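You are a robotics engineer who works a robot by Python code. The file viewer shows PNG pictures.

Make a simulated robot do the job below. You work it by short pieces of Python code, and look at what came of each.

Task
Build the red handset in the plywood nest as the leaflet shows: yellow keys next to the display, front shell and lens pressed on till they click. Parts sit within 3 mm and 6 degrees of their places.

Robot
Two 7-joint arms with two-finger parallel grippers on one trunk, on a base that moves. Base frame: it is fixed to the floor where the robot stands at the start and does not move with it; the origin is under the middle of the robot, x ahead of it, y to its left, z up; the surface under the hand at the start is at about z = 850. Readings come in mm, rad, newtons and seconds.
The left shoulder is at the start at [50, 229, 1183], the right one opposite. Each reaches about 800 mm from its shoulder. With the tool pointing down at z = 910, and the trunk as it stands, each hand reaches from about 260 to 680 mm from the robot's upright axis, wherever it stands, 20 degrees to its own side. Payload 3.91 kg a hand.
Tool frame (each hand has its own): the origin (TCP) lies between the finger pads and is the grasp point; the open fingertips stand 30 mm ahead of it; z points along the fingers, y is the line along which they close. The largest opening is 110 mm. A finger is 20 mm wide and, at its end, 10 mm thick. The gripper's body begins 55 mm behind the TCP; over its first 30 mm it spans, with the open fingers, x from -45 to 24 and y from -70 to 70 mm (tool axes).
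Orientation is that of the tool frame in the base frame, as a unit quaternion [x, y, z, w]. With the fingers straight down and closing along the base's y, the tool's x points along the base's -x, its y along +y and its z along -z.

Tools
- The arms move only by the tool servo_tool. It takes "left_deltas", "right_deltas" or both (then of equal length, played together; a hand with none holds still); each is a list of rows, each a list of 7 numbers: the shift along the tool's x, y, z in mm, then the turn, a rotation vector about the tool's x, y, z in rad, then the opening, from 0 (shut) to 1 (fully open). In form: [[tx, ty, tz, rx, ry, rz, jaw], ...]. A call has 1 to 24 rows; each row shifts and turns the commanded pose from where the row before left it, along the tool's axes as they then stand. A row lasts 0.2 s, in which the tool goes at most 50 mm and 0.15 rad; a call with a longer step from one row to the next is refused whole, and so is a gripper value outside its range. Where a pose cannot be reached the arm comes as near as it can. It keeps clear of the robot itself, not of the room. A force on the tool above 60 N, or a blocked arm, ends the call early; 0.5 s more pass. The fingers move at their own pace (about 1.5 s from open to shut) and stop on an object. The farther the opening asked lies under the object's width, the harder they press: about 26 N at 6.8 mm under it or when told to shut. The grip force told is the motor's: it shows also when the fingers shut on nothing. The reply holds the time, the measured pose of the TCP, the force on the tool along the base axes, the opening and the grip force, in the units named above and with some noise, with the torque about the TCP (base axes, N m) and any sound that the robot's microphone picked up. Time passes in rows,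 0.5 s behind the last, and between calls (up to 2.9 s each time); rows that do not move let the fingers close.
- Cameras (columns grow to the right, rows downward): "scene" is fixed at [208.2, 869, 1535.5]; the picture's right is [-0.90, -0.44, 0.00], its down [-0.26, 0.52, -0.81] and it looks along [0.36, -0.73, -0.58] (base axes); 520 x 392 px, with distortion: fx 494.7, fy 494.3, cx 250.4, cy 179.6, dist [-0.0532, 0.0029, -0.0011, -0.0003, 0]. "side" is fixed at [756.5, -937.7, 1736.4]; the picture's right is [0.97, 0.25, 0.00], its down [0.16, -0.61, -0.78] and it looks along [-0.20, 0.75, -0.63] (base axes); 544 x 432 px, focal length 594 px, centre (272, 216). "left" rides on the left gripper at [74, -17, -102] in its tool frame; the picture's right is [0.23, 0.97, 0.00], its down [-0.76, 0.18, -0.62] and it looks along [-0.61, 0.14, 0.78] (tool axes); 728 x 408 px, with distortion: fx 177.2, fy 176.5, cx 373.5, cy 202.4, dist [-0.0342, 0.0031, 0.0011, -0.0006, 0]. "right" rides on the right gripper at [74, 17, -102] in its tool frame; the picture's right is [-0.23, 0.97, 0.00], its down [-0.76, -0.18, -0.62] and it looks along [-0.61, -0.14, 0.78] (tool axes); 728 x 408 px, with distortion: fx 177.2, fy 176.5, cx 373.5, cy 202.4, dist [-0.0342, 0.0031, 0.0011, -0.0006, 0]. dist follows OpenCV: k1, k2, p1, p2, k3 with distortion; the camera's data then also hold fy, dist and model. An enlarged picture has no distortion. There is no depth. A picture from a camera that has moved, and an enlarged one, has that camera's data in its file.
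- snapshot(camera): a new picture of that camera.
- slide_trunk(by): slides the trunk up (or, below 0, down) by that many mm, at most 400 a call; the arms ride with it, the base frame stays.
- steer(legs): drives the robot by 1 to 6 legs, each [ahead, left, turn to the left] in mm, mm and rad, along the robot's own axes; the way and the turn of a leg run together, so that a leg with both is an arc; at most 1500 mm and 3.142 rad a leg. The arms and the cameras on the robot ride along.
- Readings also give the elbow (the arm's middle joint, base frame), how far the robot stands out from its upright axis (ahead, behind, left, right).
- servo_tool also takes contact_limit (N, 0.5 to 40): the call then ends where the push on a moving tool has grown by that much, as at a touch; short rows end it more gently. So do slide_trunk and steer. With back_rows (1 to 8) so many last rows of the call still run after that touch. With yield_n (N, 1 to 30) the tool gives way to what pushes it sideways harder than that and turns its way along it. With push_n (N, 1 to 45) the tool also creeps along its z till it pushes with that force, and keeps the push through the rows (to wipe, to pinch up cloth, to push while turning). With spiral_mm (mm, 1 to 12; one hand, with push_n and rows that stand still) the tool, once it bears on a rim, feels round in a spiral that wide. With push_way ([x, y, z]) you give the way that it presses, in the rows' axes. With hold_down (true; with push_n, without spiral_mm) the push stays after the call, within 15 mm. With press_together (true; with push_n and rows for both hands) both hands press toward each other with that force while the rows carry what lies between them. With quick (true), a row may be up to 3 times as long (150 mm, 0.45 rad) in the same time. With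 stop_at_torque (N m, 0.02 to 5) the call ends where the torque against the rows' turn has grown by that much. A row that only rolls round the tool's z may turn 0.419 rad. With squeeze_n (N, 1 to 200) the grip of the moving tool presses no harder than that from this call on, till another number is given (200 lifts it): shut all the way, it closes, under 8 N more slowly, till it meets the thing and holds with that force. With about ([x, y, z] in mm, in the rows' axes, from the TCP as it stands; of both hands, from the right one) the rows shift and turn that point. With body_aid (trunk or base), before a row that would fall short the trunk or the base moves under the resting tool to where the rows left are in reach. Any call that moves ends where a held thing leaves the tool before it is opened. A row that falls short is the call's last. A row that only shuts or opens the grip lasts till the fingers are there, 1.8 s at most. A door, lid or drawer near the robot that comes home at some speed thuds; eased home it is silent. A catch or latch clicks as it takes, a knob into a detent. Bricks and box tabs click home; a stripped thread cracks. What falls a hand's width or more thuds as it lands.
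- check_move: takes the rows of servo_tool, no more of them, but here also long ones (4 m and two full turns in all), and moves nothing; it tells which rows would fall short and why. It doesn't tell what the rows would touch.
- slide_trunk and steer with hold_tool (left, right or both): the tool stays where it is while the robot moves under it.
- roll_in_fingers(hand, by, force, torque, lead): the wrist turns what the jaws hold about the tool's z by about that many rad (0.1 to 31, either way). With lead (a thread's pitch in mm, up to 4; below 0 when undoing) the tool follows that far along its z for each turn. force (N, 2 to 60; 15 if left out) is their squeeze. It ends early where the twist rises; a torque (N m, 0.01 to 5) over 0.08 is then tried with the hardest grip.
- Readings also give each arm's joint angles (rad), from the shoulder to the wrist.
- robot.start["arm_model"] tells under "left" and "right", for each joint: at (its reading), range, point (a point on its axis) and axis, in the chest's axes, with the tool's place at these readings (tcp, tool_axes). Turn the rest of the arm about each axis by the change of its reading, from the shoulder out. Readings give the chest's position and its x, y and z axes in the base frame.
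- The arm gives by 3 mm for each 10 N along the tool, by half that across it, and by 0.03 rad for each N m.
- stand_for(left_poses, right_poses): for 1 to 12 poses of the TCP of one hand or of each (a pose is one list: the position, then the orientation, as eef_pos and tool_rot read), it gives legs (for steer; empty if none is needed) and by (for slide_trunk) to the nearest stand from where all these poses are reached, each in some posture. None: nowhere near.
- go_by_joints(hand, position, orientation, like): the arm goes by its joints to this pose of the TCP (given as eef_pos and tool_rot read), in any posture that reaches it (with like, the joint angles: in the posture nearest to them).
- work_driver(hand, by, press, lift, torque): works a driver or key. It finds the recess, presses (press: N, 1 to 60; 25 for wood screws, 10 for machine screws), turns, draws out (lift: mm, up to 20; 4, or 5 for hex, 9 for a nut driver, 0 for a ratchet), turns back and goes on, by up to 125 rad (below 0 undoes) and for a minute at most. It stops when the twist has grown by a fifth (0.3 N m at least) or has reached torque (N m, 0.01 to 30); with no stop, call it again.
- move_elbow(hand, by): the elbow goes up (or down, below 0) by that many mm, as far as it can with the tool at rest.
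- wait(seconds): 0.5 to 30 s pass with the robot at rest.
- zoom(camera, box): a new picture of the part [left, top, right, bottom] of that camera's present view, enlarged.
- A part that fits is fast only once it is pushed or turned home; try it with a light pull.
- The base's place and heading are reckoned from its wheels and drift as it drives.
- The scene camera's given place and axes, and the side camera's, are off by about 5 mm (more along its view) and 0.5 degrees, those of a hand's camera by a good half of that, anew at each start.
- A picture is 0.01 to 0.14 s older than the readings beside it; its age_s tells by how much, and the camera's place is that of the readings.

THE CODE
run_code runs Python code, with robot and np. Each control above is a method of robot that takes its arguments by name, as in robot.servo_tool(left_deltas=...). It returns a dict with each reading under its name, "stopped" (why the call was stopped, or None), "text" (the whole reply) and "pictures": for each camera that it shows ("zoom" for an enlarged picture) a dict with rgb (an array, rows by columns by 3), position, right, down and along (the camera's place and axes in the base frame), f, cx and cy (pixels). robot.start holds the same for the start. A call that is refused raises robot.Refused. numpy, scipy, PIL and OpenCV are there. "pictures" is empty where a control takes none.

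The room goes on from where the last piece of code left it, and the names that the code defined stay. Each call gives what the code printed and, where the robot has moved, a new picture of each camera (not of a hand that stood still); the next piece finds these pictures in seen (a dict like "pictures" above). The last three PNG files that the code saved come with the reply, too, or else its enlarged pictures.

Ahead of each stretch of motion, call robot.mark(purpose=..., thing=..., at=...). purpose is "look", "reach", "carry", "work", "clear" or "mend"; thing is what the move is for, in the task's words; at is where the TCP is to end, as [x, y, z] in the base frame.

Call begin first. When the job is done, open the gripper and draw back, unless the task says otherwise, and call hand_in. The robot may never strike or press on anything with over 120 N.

Request:
begin()

```text
The code runs in /workdir/runs/start0.
time_s: 0.0
left_eef_pos: [409.5, 218.6, 1135.7]
left_tool_rot: [0.0, 1.0, -0.001, -0.001]
left_ft_force: [0.1, -0.4, -0.5]
left_torque: [0.01, -0.01, 0.0]
left_grip_width: 110.0
left_finger_force: 0.1
left_joint angles: [1.606, 0.857, -1.138, 1.902, 1.754, -1.993, 1.091]
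left_elbow: [265.1, 449.9, 1199.0]
right_eef_pos: [487.7, -104.7, 1144.2]
right_tool_rot: [0.001, 1.0, 0.0, 0.001]
right_ft_force: [-0.4, -0.1, -0.5]
right_torque: [0.04, 0.03, 0.01]
right_grip_width: 110.0
right_finger_force: 0.1
right_joint angles: [1.679, 0.426, -1.241, 1.47, -1.504, 1.953, -2.068]
right_elbow: [337.6, -339.4, 1220.7]
trunk travel left (down, up): [-403.0, 100.0]
robot x, y, heading: [-3.1, -1.9, 0.002]
stands out: [534.0, 295.0, 522.0, 410.0]
chest position: [0.4, 0.2, 1183.6]
chest axes: [[1.0, 0.0, 0.0], [0.0, 1.0, 0.0], [0.0, 0.0, 1.0]]
at 0 s; pictures: scene, right, left, side
```

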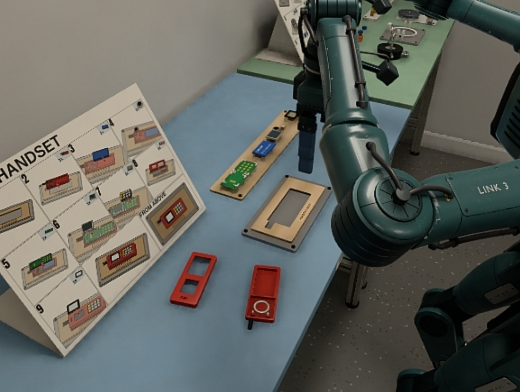

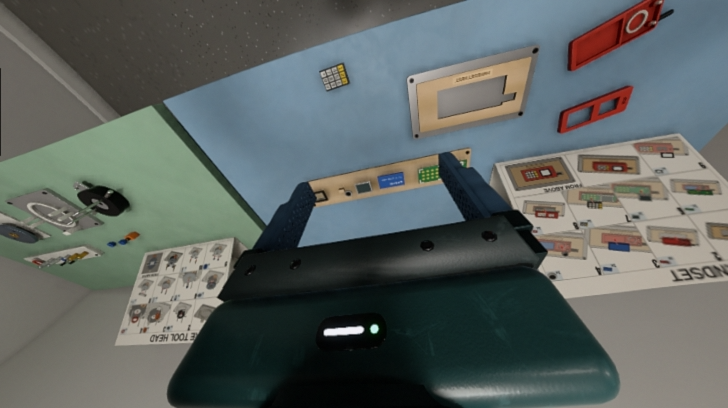

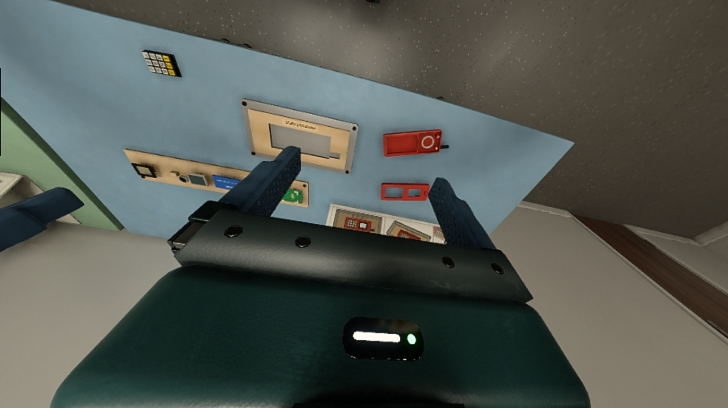

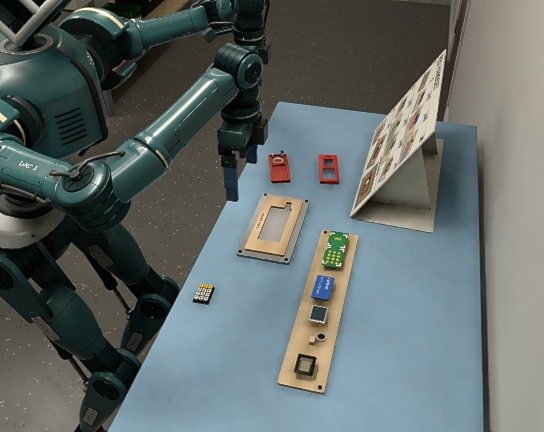

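```python
from PIL import Image
import os
print(os.getcwd())
def sv(p,name):
    Image.fromarray(p['rgb']).save(name)
def zm(cam,box,name):
    r=robot.zoom(camera=cam,box=box)
    p=r['pictures']['zoom']; sv(p,name)
    print(name,p['rgb'].shape,{k:v for k,v in p.items() if k!='rgb'})
    return p
print(robot.start.keys())
z1=zm('scene',[0,70,220,370],'z1.png')
z2=zm('scene',[0,130,110,240],'z2.png')
z3=zm('scene',[70,80,190,200],'z3.png')
```

```text
/workdir/runs/start0
dict_keys(['stopped', 'text', 'time_s', 'left_eef_pos', 'left_tool_rot', 'left_ft_force', 'left_torque', 'left_grip_width', 'left_finger_force', 'left_joint angles', 'left_elbow', 'right_eef_pos', 'right_tool_rot', 'right_ft_force', 'right_torque', 'right_grip_width', 'right_finger_force', 'right_joint angles', 'right_elbow', 'trunk travel left (down, up)', 'robot x, y, heading', 'stands out', 'chest position', 'chest axes', 'pictures', 'arm_model'])
z1.png (392, 520, 3) {'position': array([ 208.2,  869. , 1535.5]), 'right': array([-0.8976, -0.4408,  0.    ]), 'down': array([-0.256 ,  0.5212, -0.8141]), 'along': array([ 0.3589, -0.7308, -0.5807]), 'f': 632.3, 'cx': 375.0, 'cy': 142.0, 'age_s': 0.087}
z2.png (392, 520, 3) {'position': array([ 208.2,  869. , 1535.5]), 'right': array([-0.8976, -0.4408,  0.    ]), 'down': array([-0.256 ,  0.5212, -0.8141]), 'along': array([ 0.3589, -0.7308, -0.5807]), 'f': 1734.7, 'cx': 952.6, 'cy': 175.9, 'age_s': 0.087}
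z3.png (392, 520, 3) {'position': array([ 208.2,  869. , 1535.5]), 'right': array([-0.8976, -0.4408,  0.    ]), 'down': array([-0.256 ,  0.5212, -0.8141]), 'along': array([ 0.3589, -0.7308, -0.5807]), 'f': 1599.8, 'cx': 651.8, 'cy': 324.7, 'age_s': 0.087}
at 0 s; pictures: z1.png, z2.png, z3.png
```

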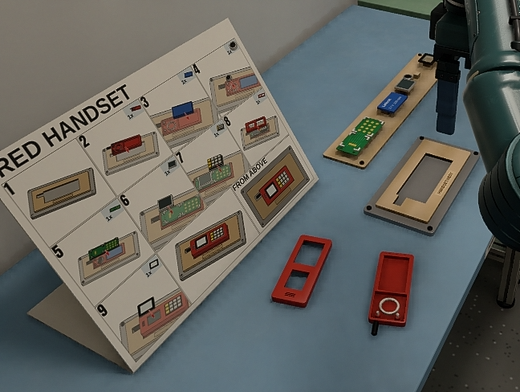

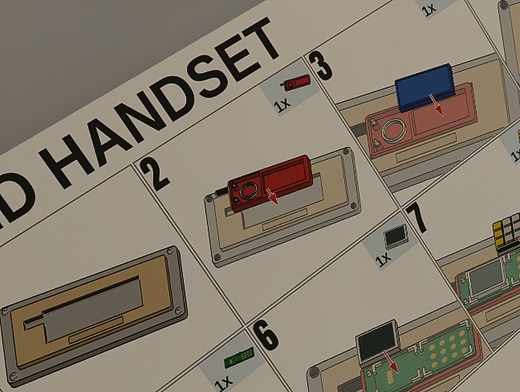

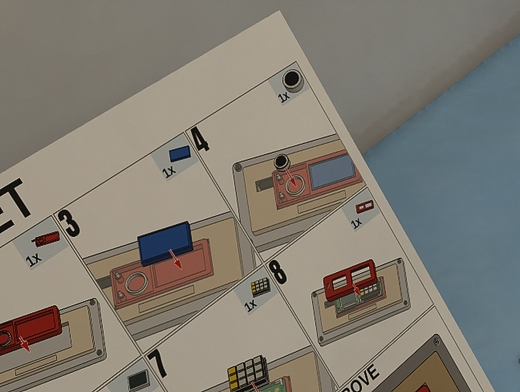

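```python
def zm(cam,box,name=None,up=2):
    r=robot.zoom(camera=cam,box=box)
    p=r['pictures']['zoom']
    if name:
        im=Image.fromarray(p['rgb']); im=im.resize((im.width*up,im.height*up),Image.LANCZOS); im.save(name)
    return p
def zc(cam,u,v,w,name=None,up=2):
    asp={'scene':392/520,'side':432/544}.get(cam,408/728)
    h=w*asp
    return zm(cam,[u-w/2,v-h/2,u+w/2,v+h/2],name,up)
z1=zc('scene',95,157,70,'z1.png')
z2=zc('scene',138,130,70,'z2.png')
z3=zc('scene',43,267,80,'z3.png')
```

```text
at 0 s; pictures: z1.png, z2.png, z3.png
```

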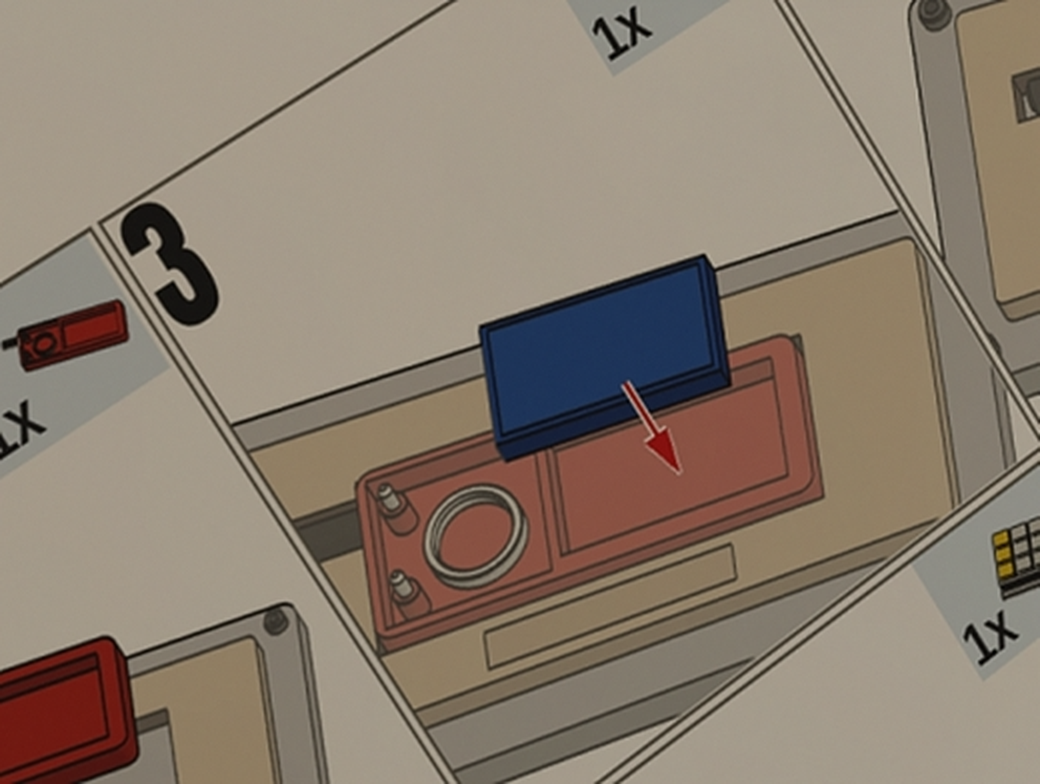

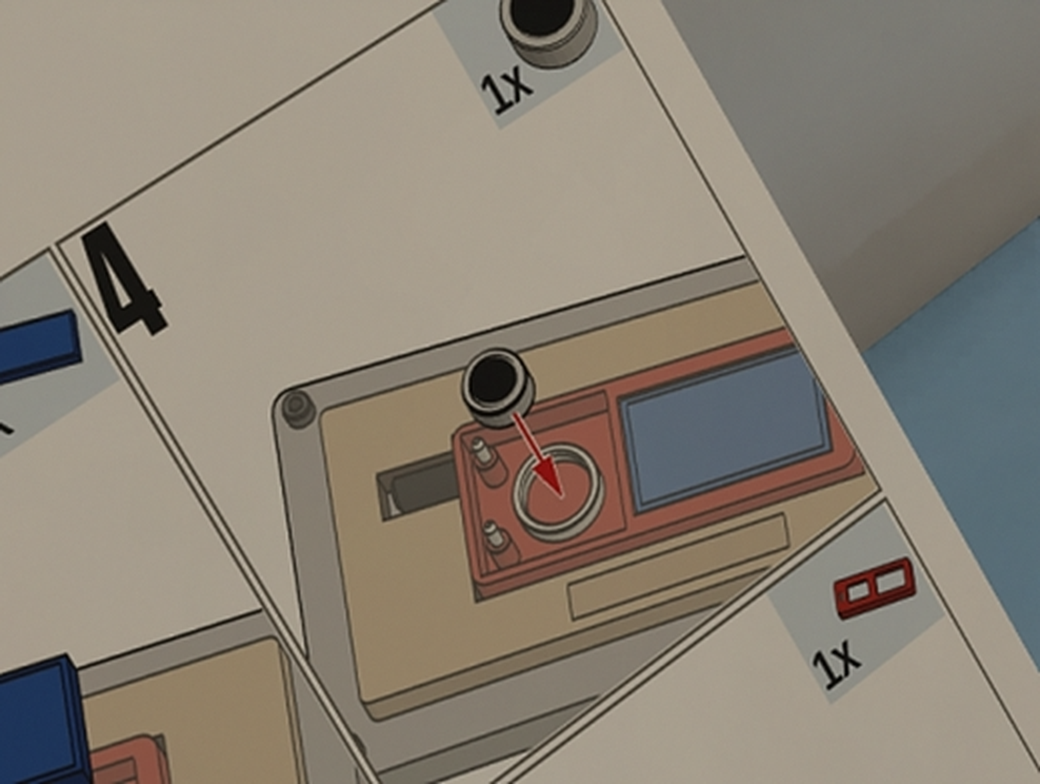

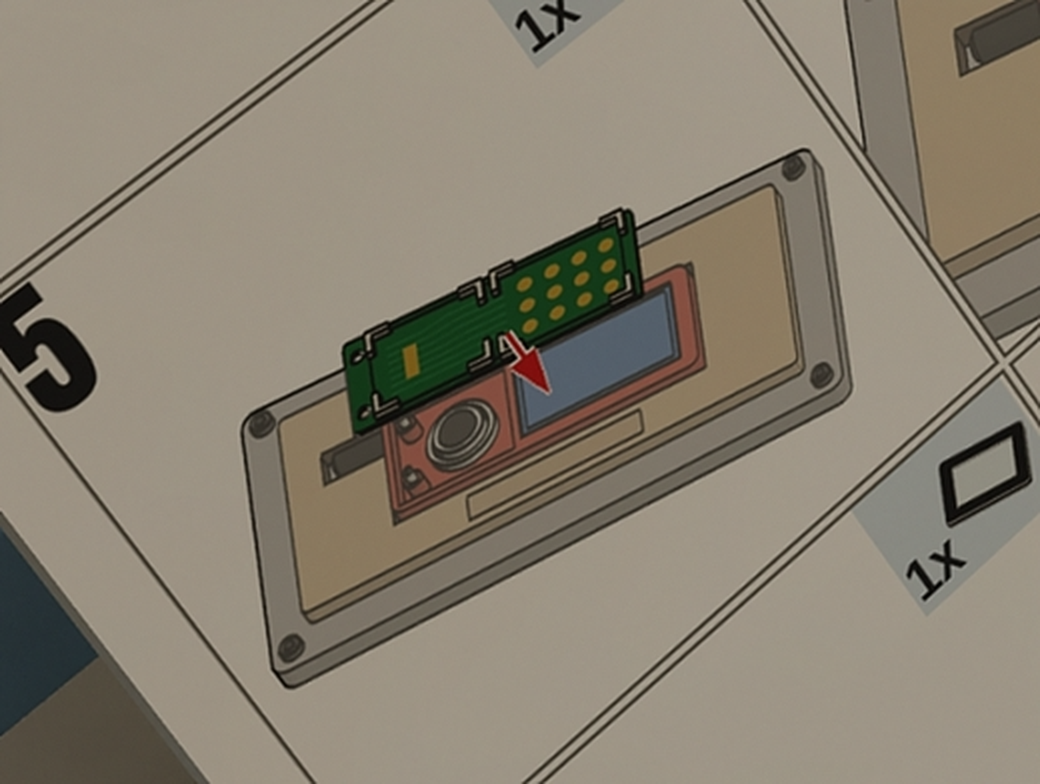

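```python
z1=zc('scene',88,228,70,'z1.png')
z2=zc('scene',133,197,70,'z2.png')
z3=zc('scene',165,170,60,'z3.png')
```

```text
at 0 s; pictures: z1.png, z2.png, z3.png
```

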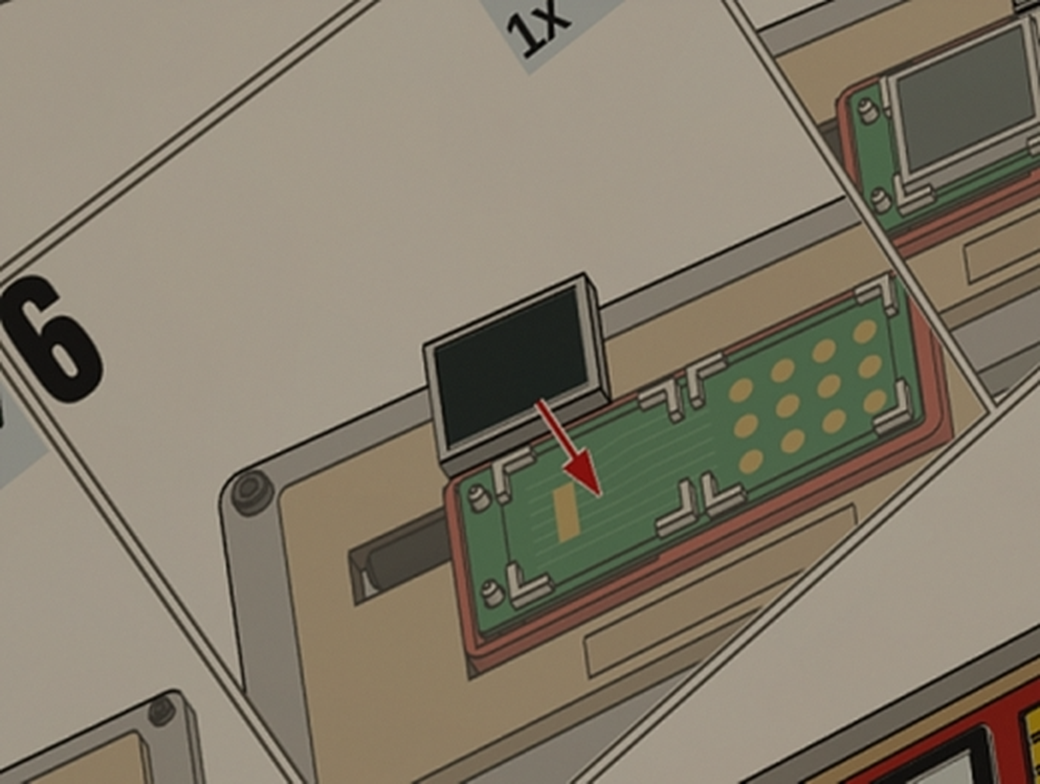

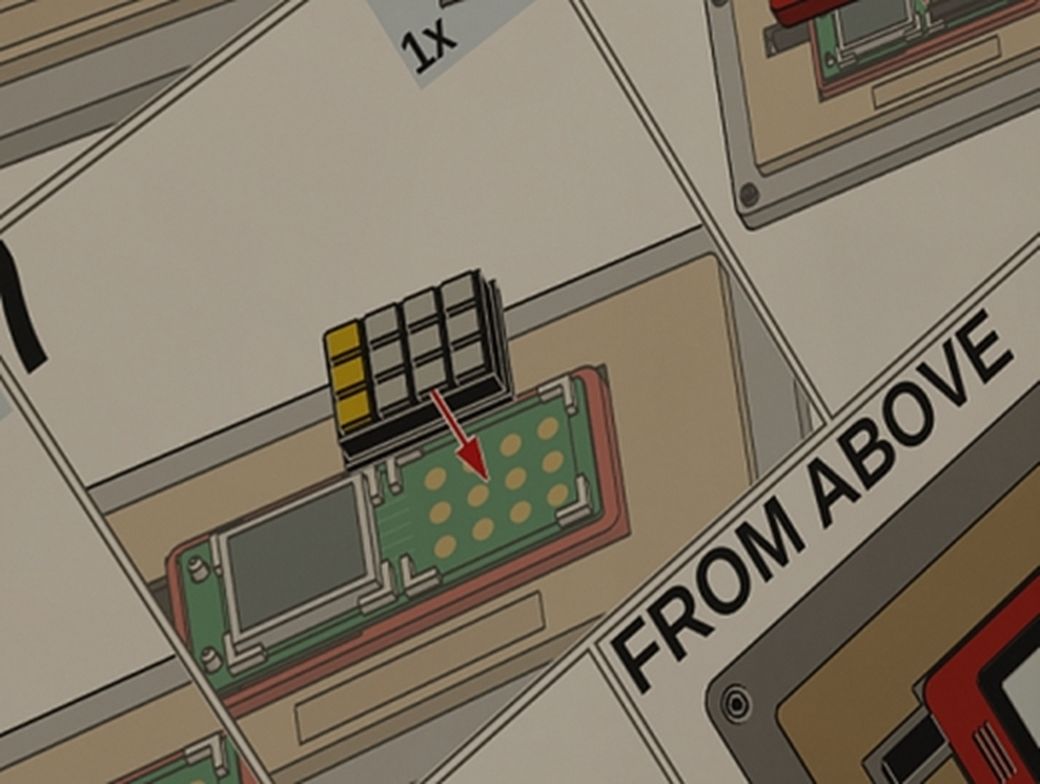

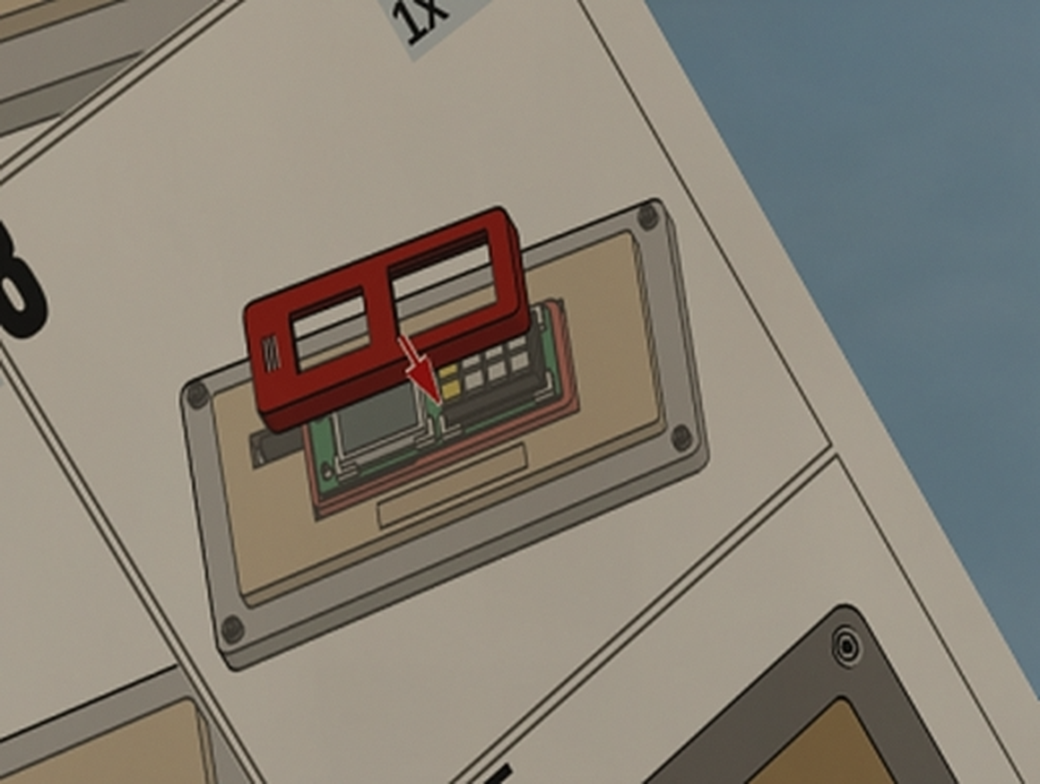

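```python
z1=zc('scene',78,312,80,'z1.png')
z2=zc('scene',122,260,70,'z2.png')
z3=zc('scene',172,213,70,'z3.png')
```

```text
at 0 s; pictures: z1.png, z2.png, z3.png
```

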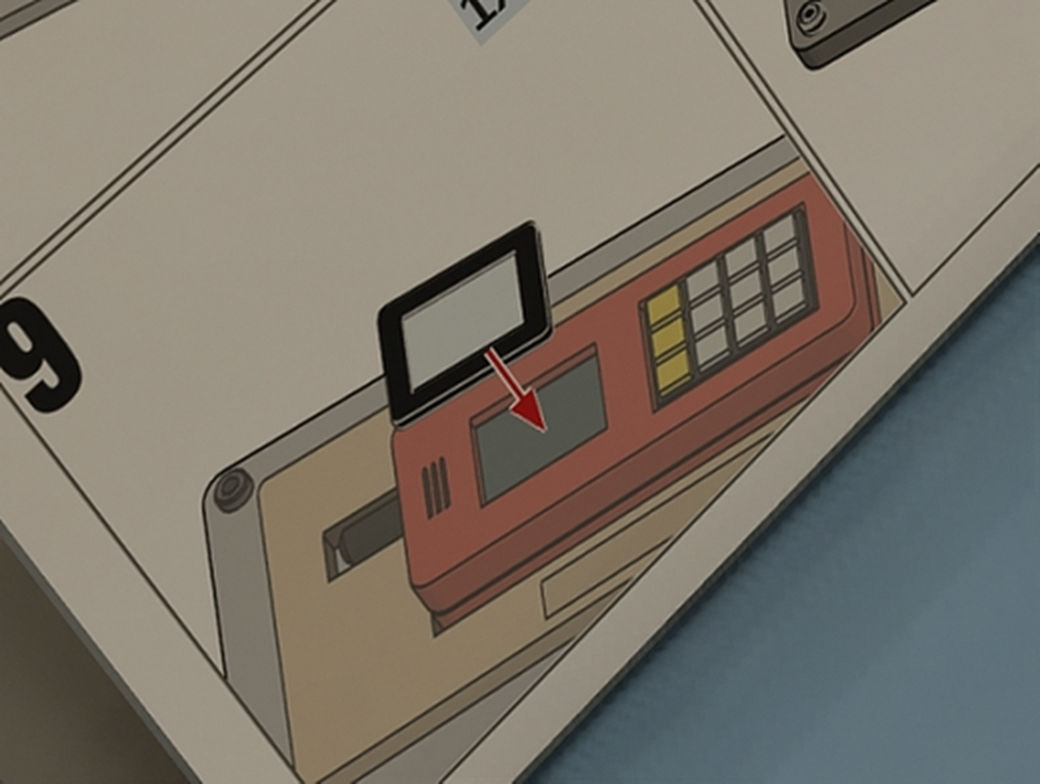

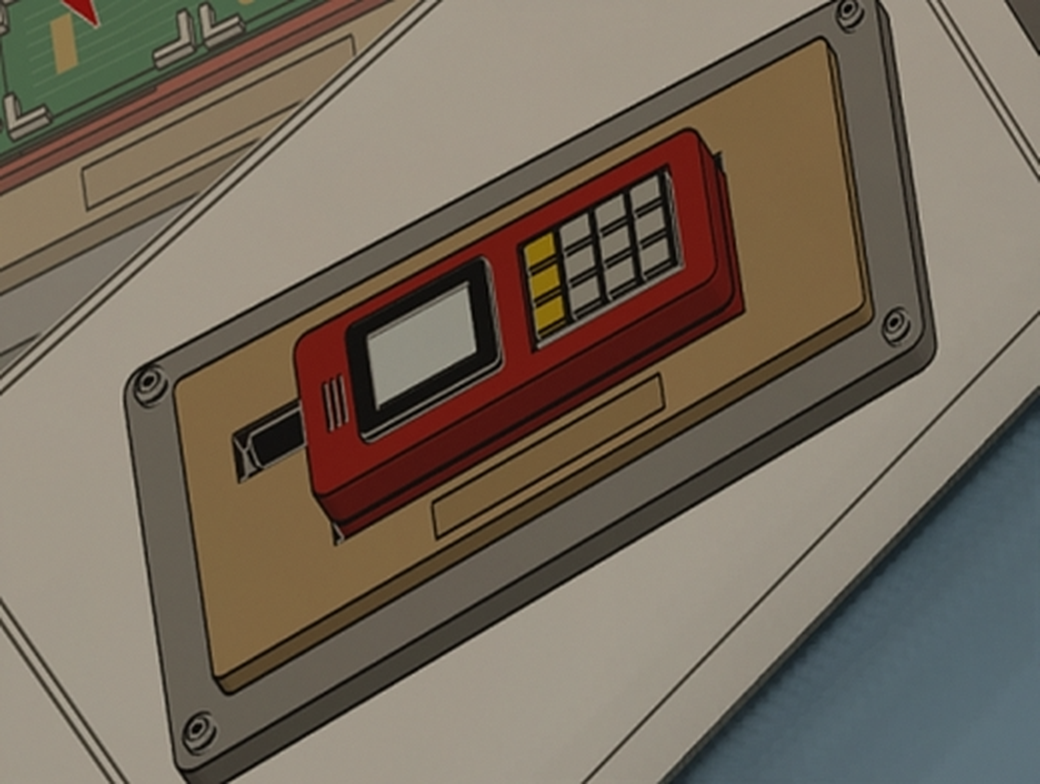

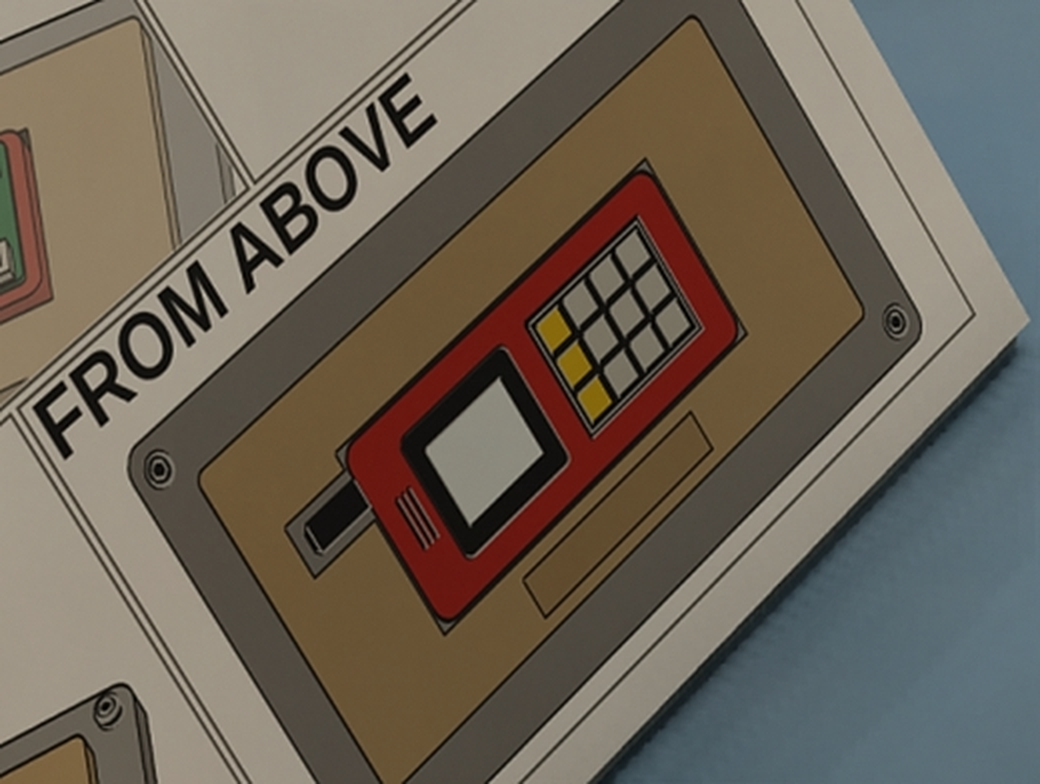

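```python
S1=zc('scene',263,297,90,'z1.png')
S2=zc('scene',195,279,86,'z2.png')
S3=zc('scene',287,214,110,'z3.png')
```

```text
at 0 s; pictures: z1.png, z2.png, z3.png
```

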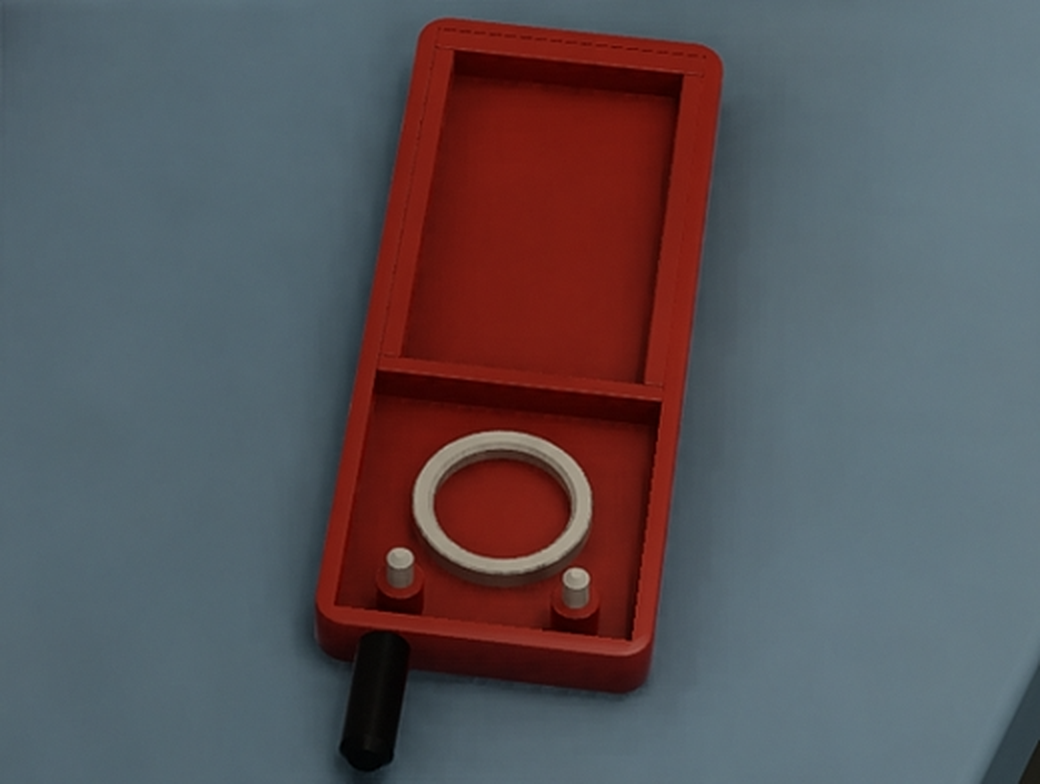

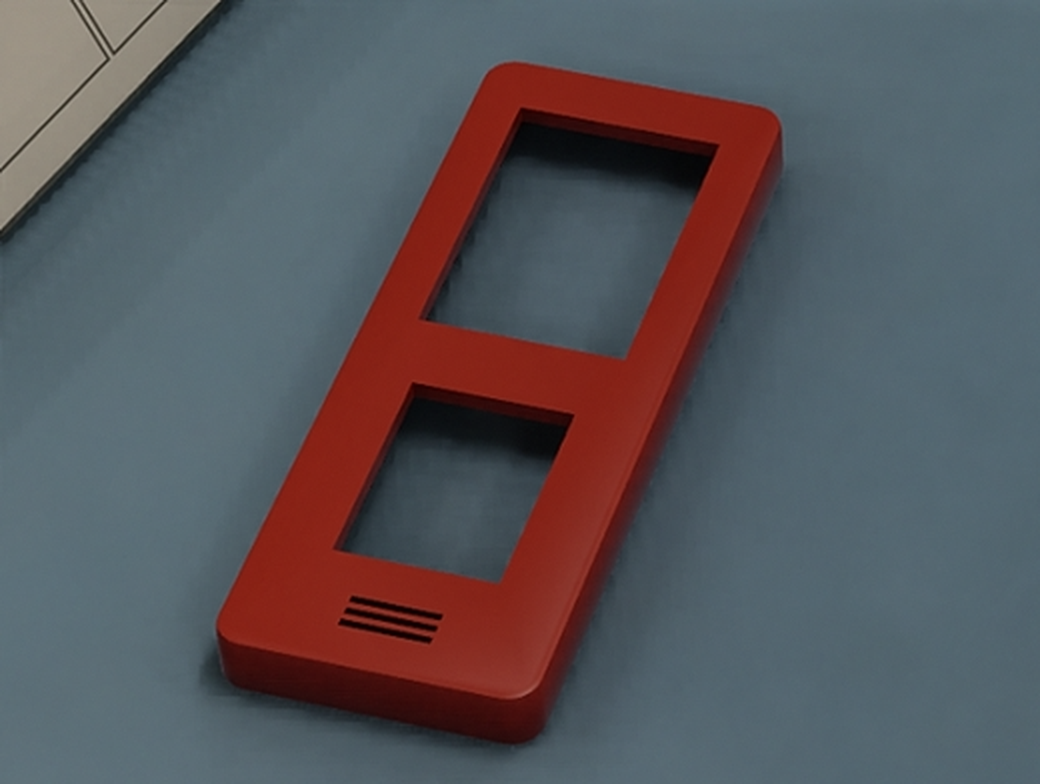

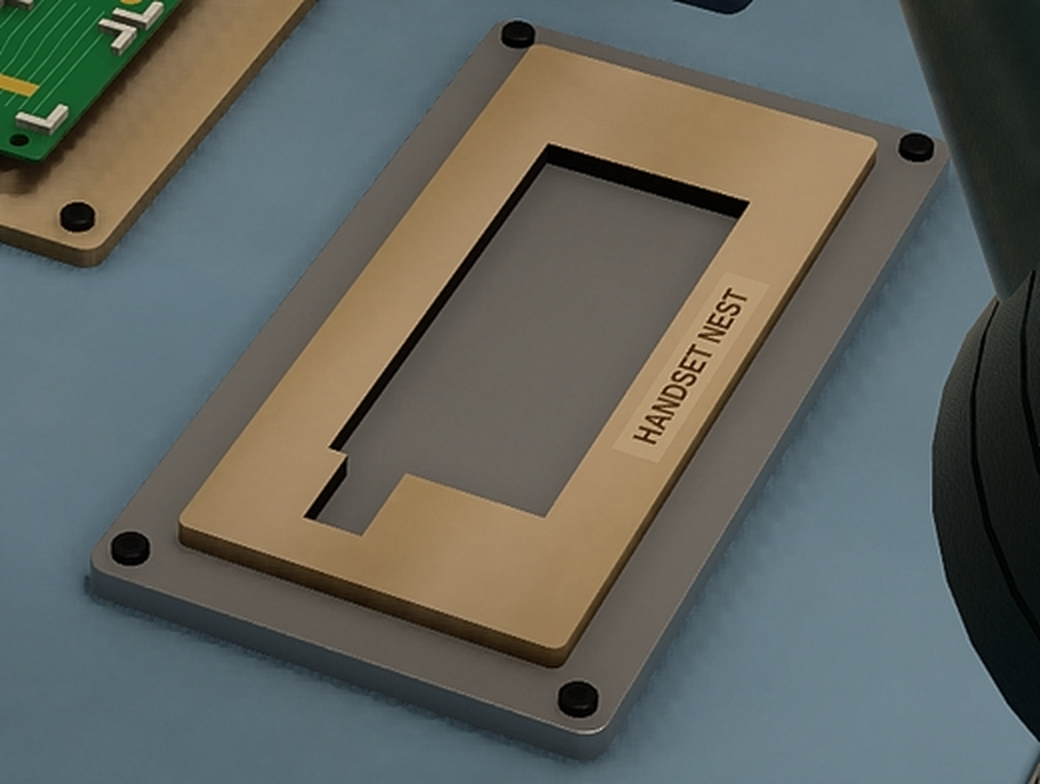

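```python
S4=zc('scene',237,175,70,'z1.png')
S5=zc('scene',275,133,70,'z2.png')
D1=zc('side',335,252,70,'z3.png')
```

```text
at 0 s; pictures: z1.png, z2.png, z3.png
```

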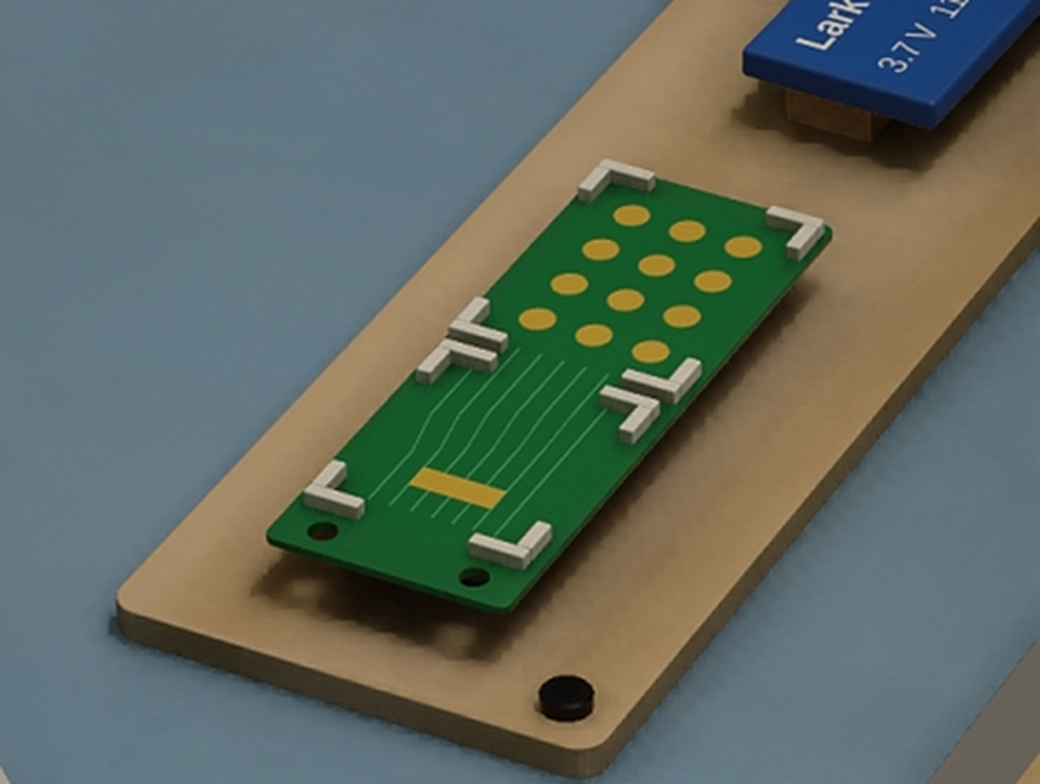

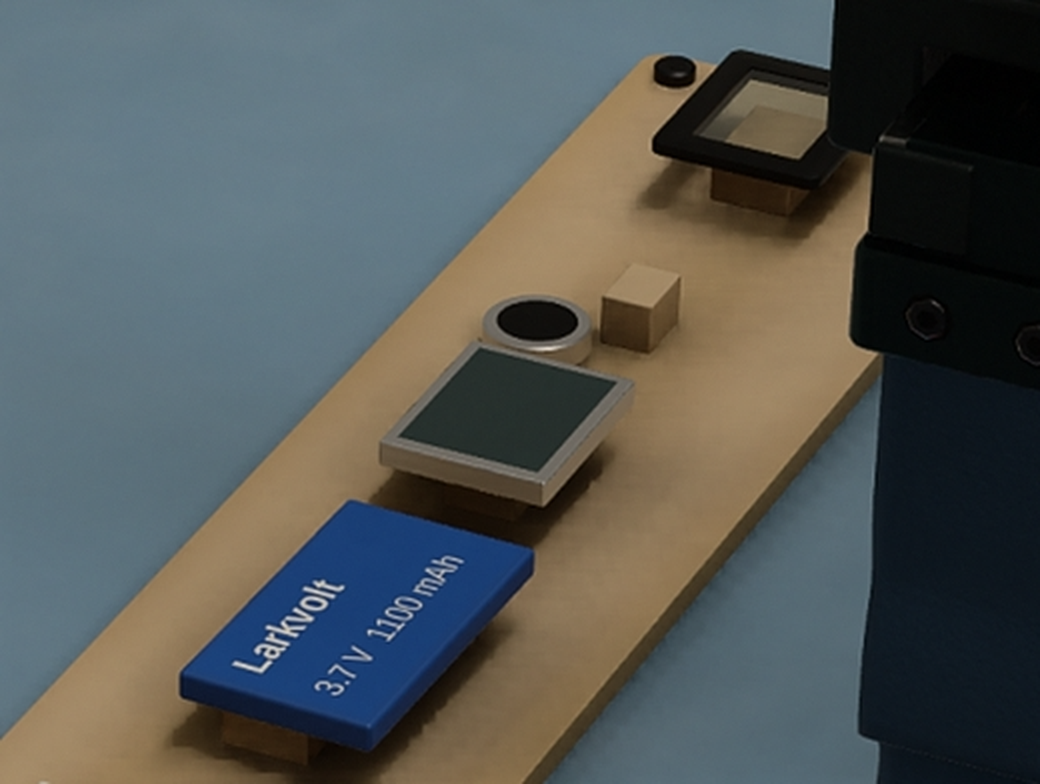

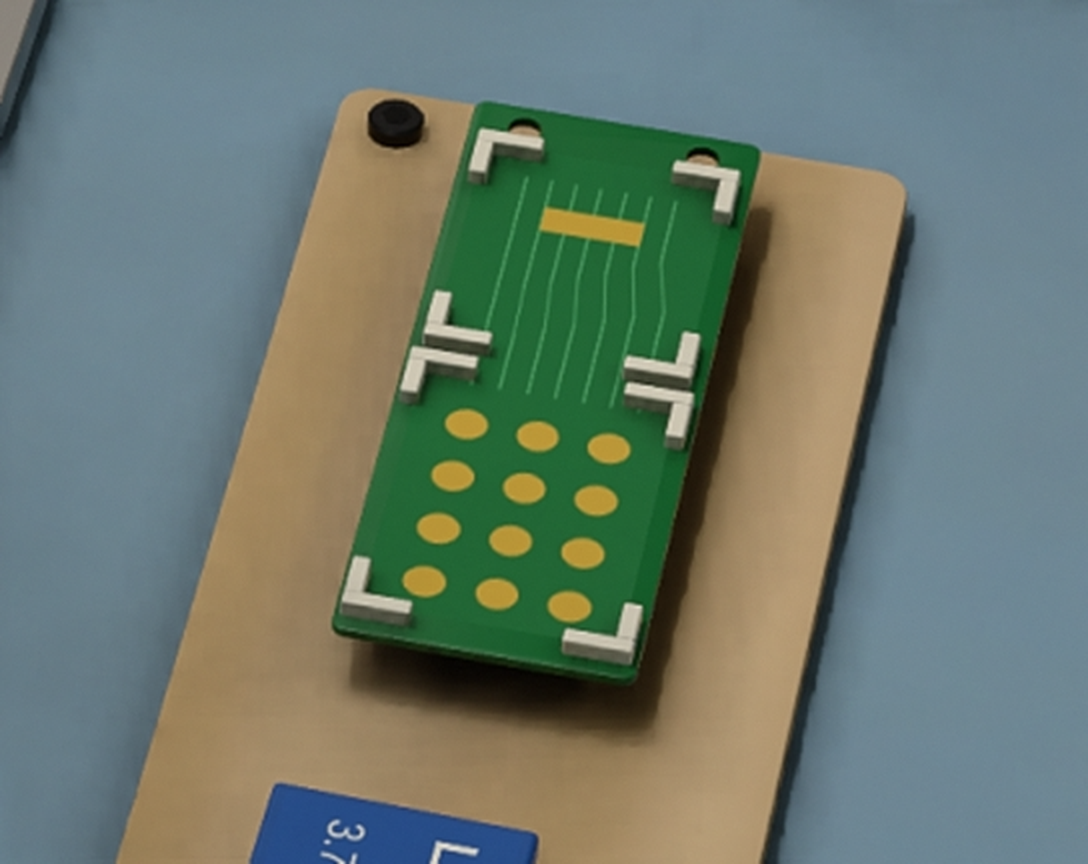

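```python
D2=zc('side',320,300,80,'z1.png')
D3=zc('side',308,360,86,'z2.png')
D4=zc('side',204,294,60,'z3.png')
```

```text
at 0 s; pictures: z1.png, z2.png, z3.png
```

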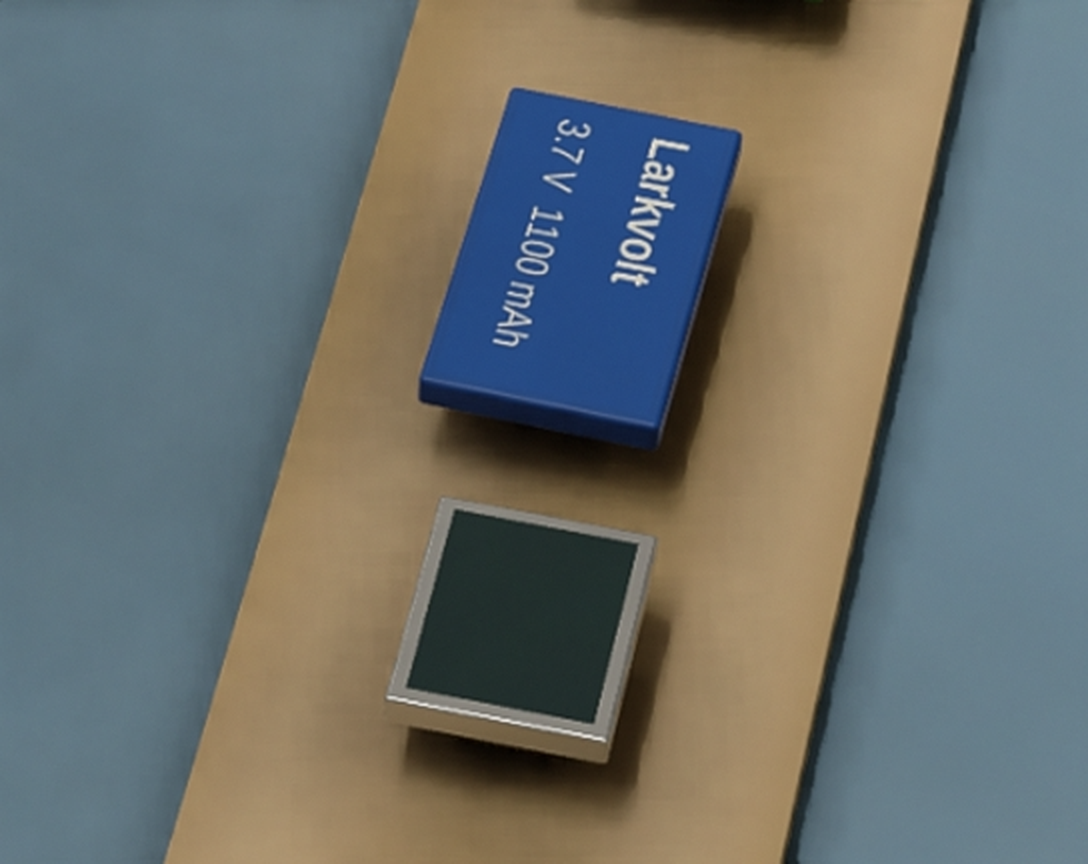

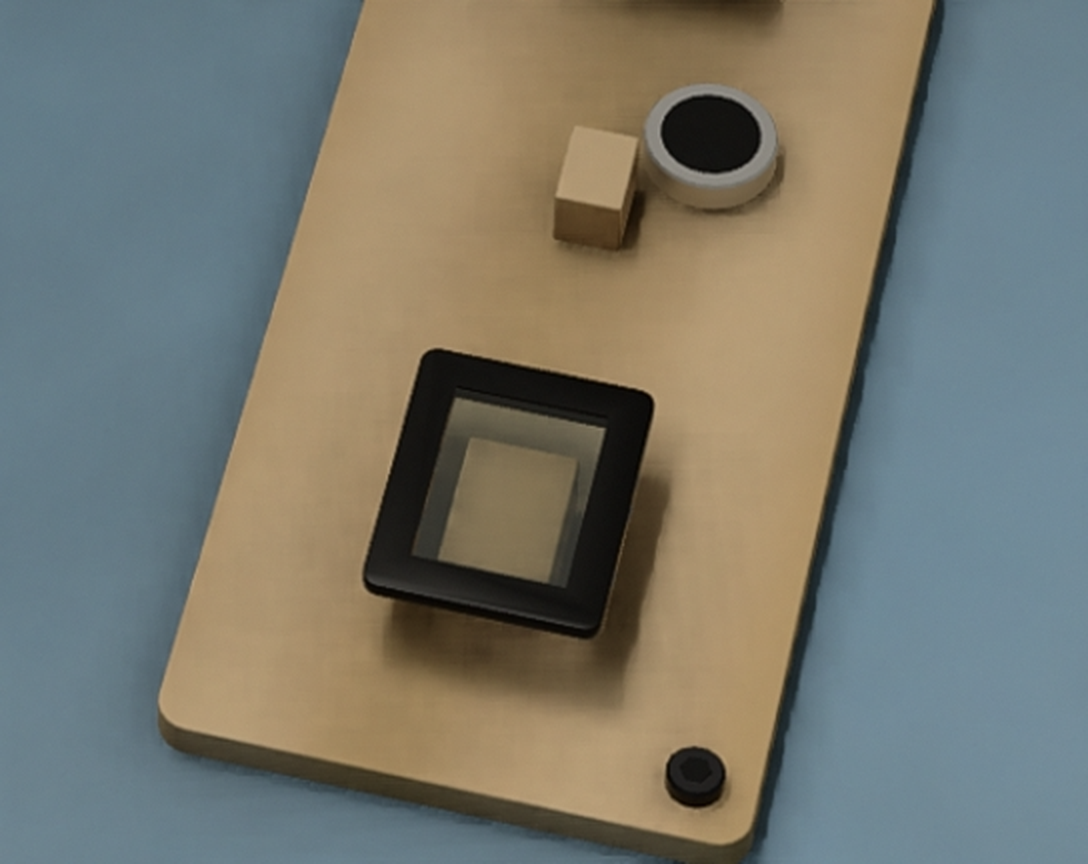

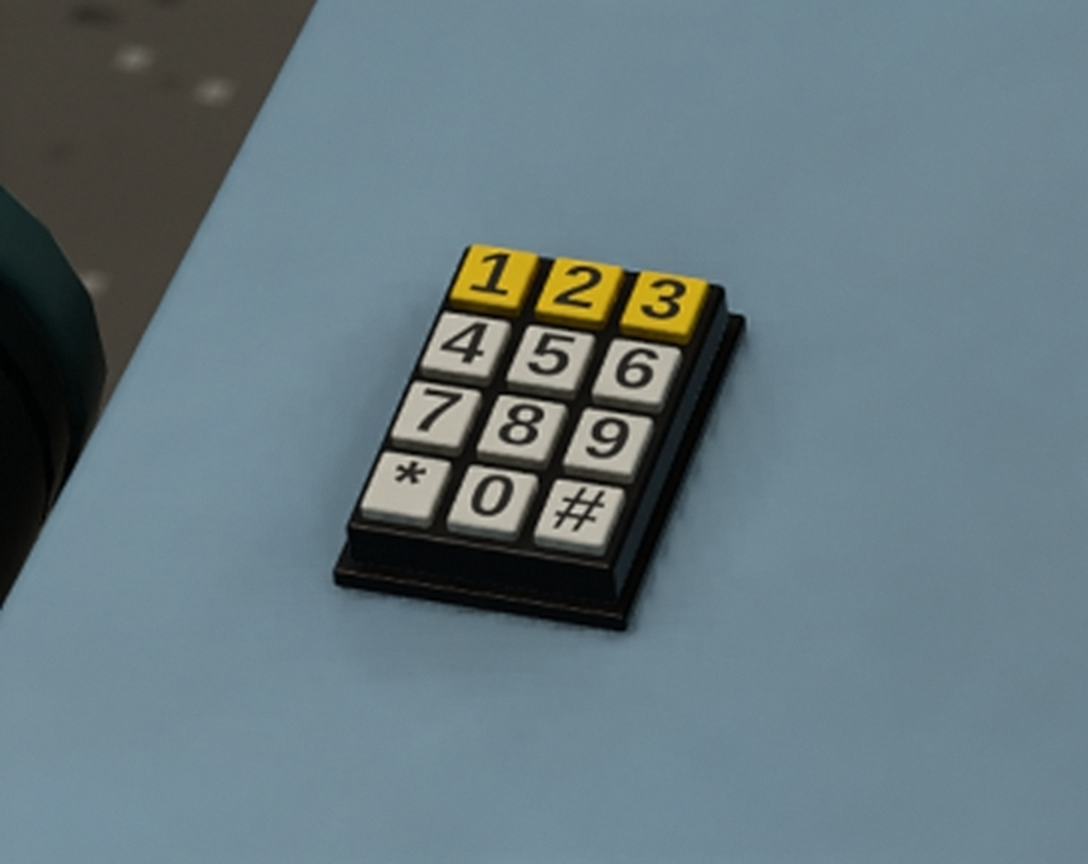

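```python
D5=zc('side',273,229,100,'z1.png')
D6=zc('side',280,167,60,'z2.png')
D7=zc('side',329,169,60,'z3.png')
```

```text
at 0 s; pictures: z1.png, z2.png, z3.png
```

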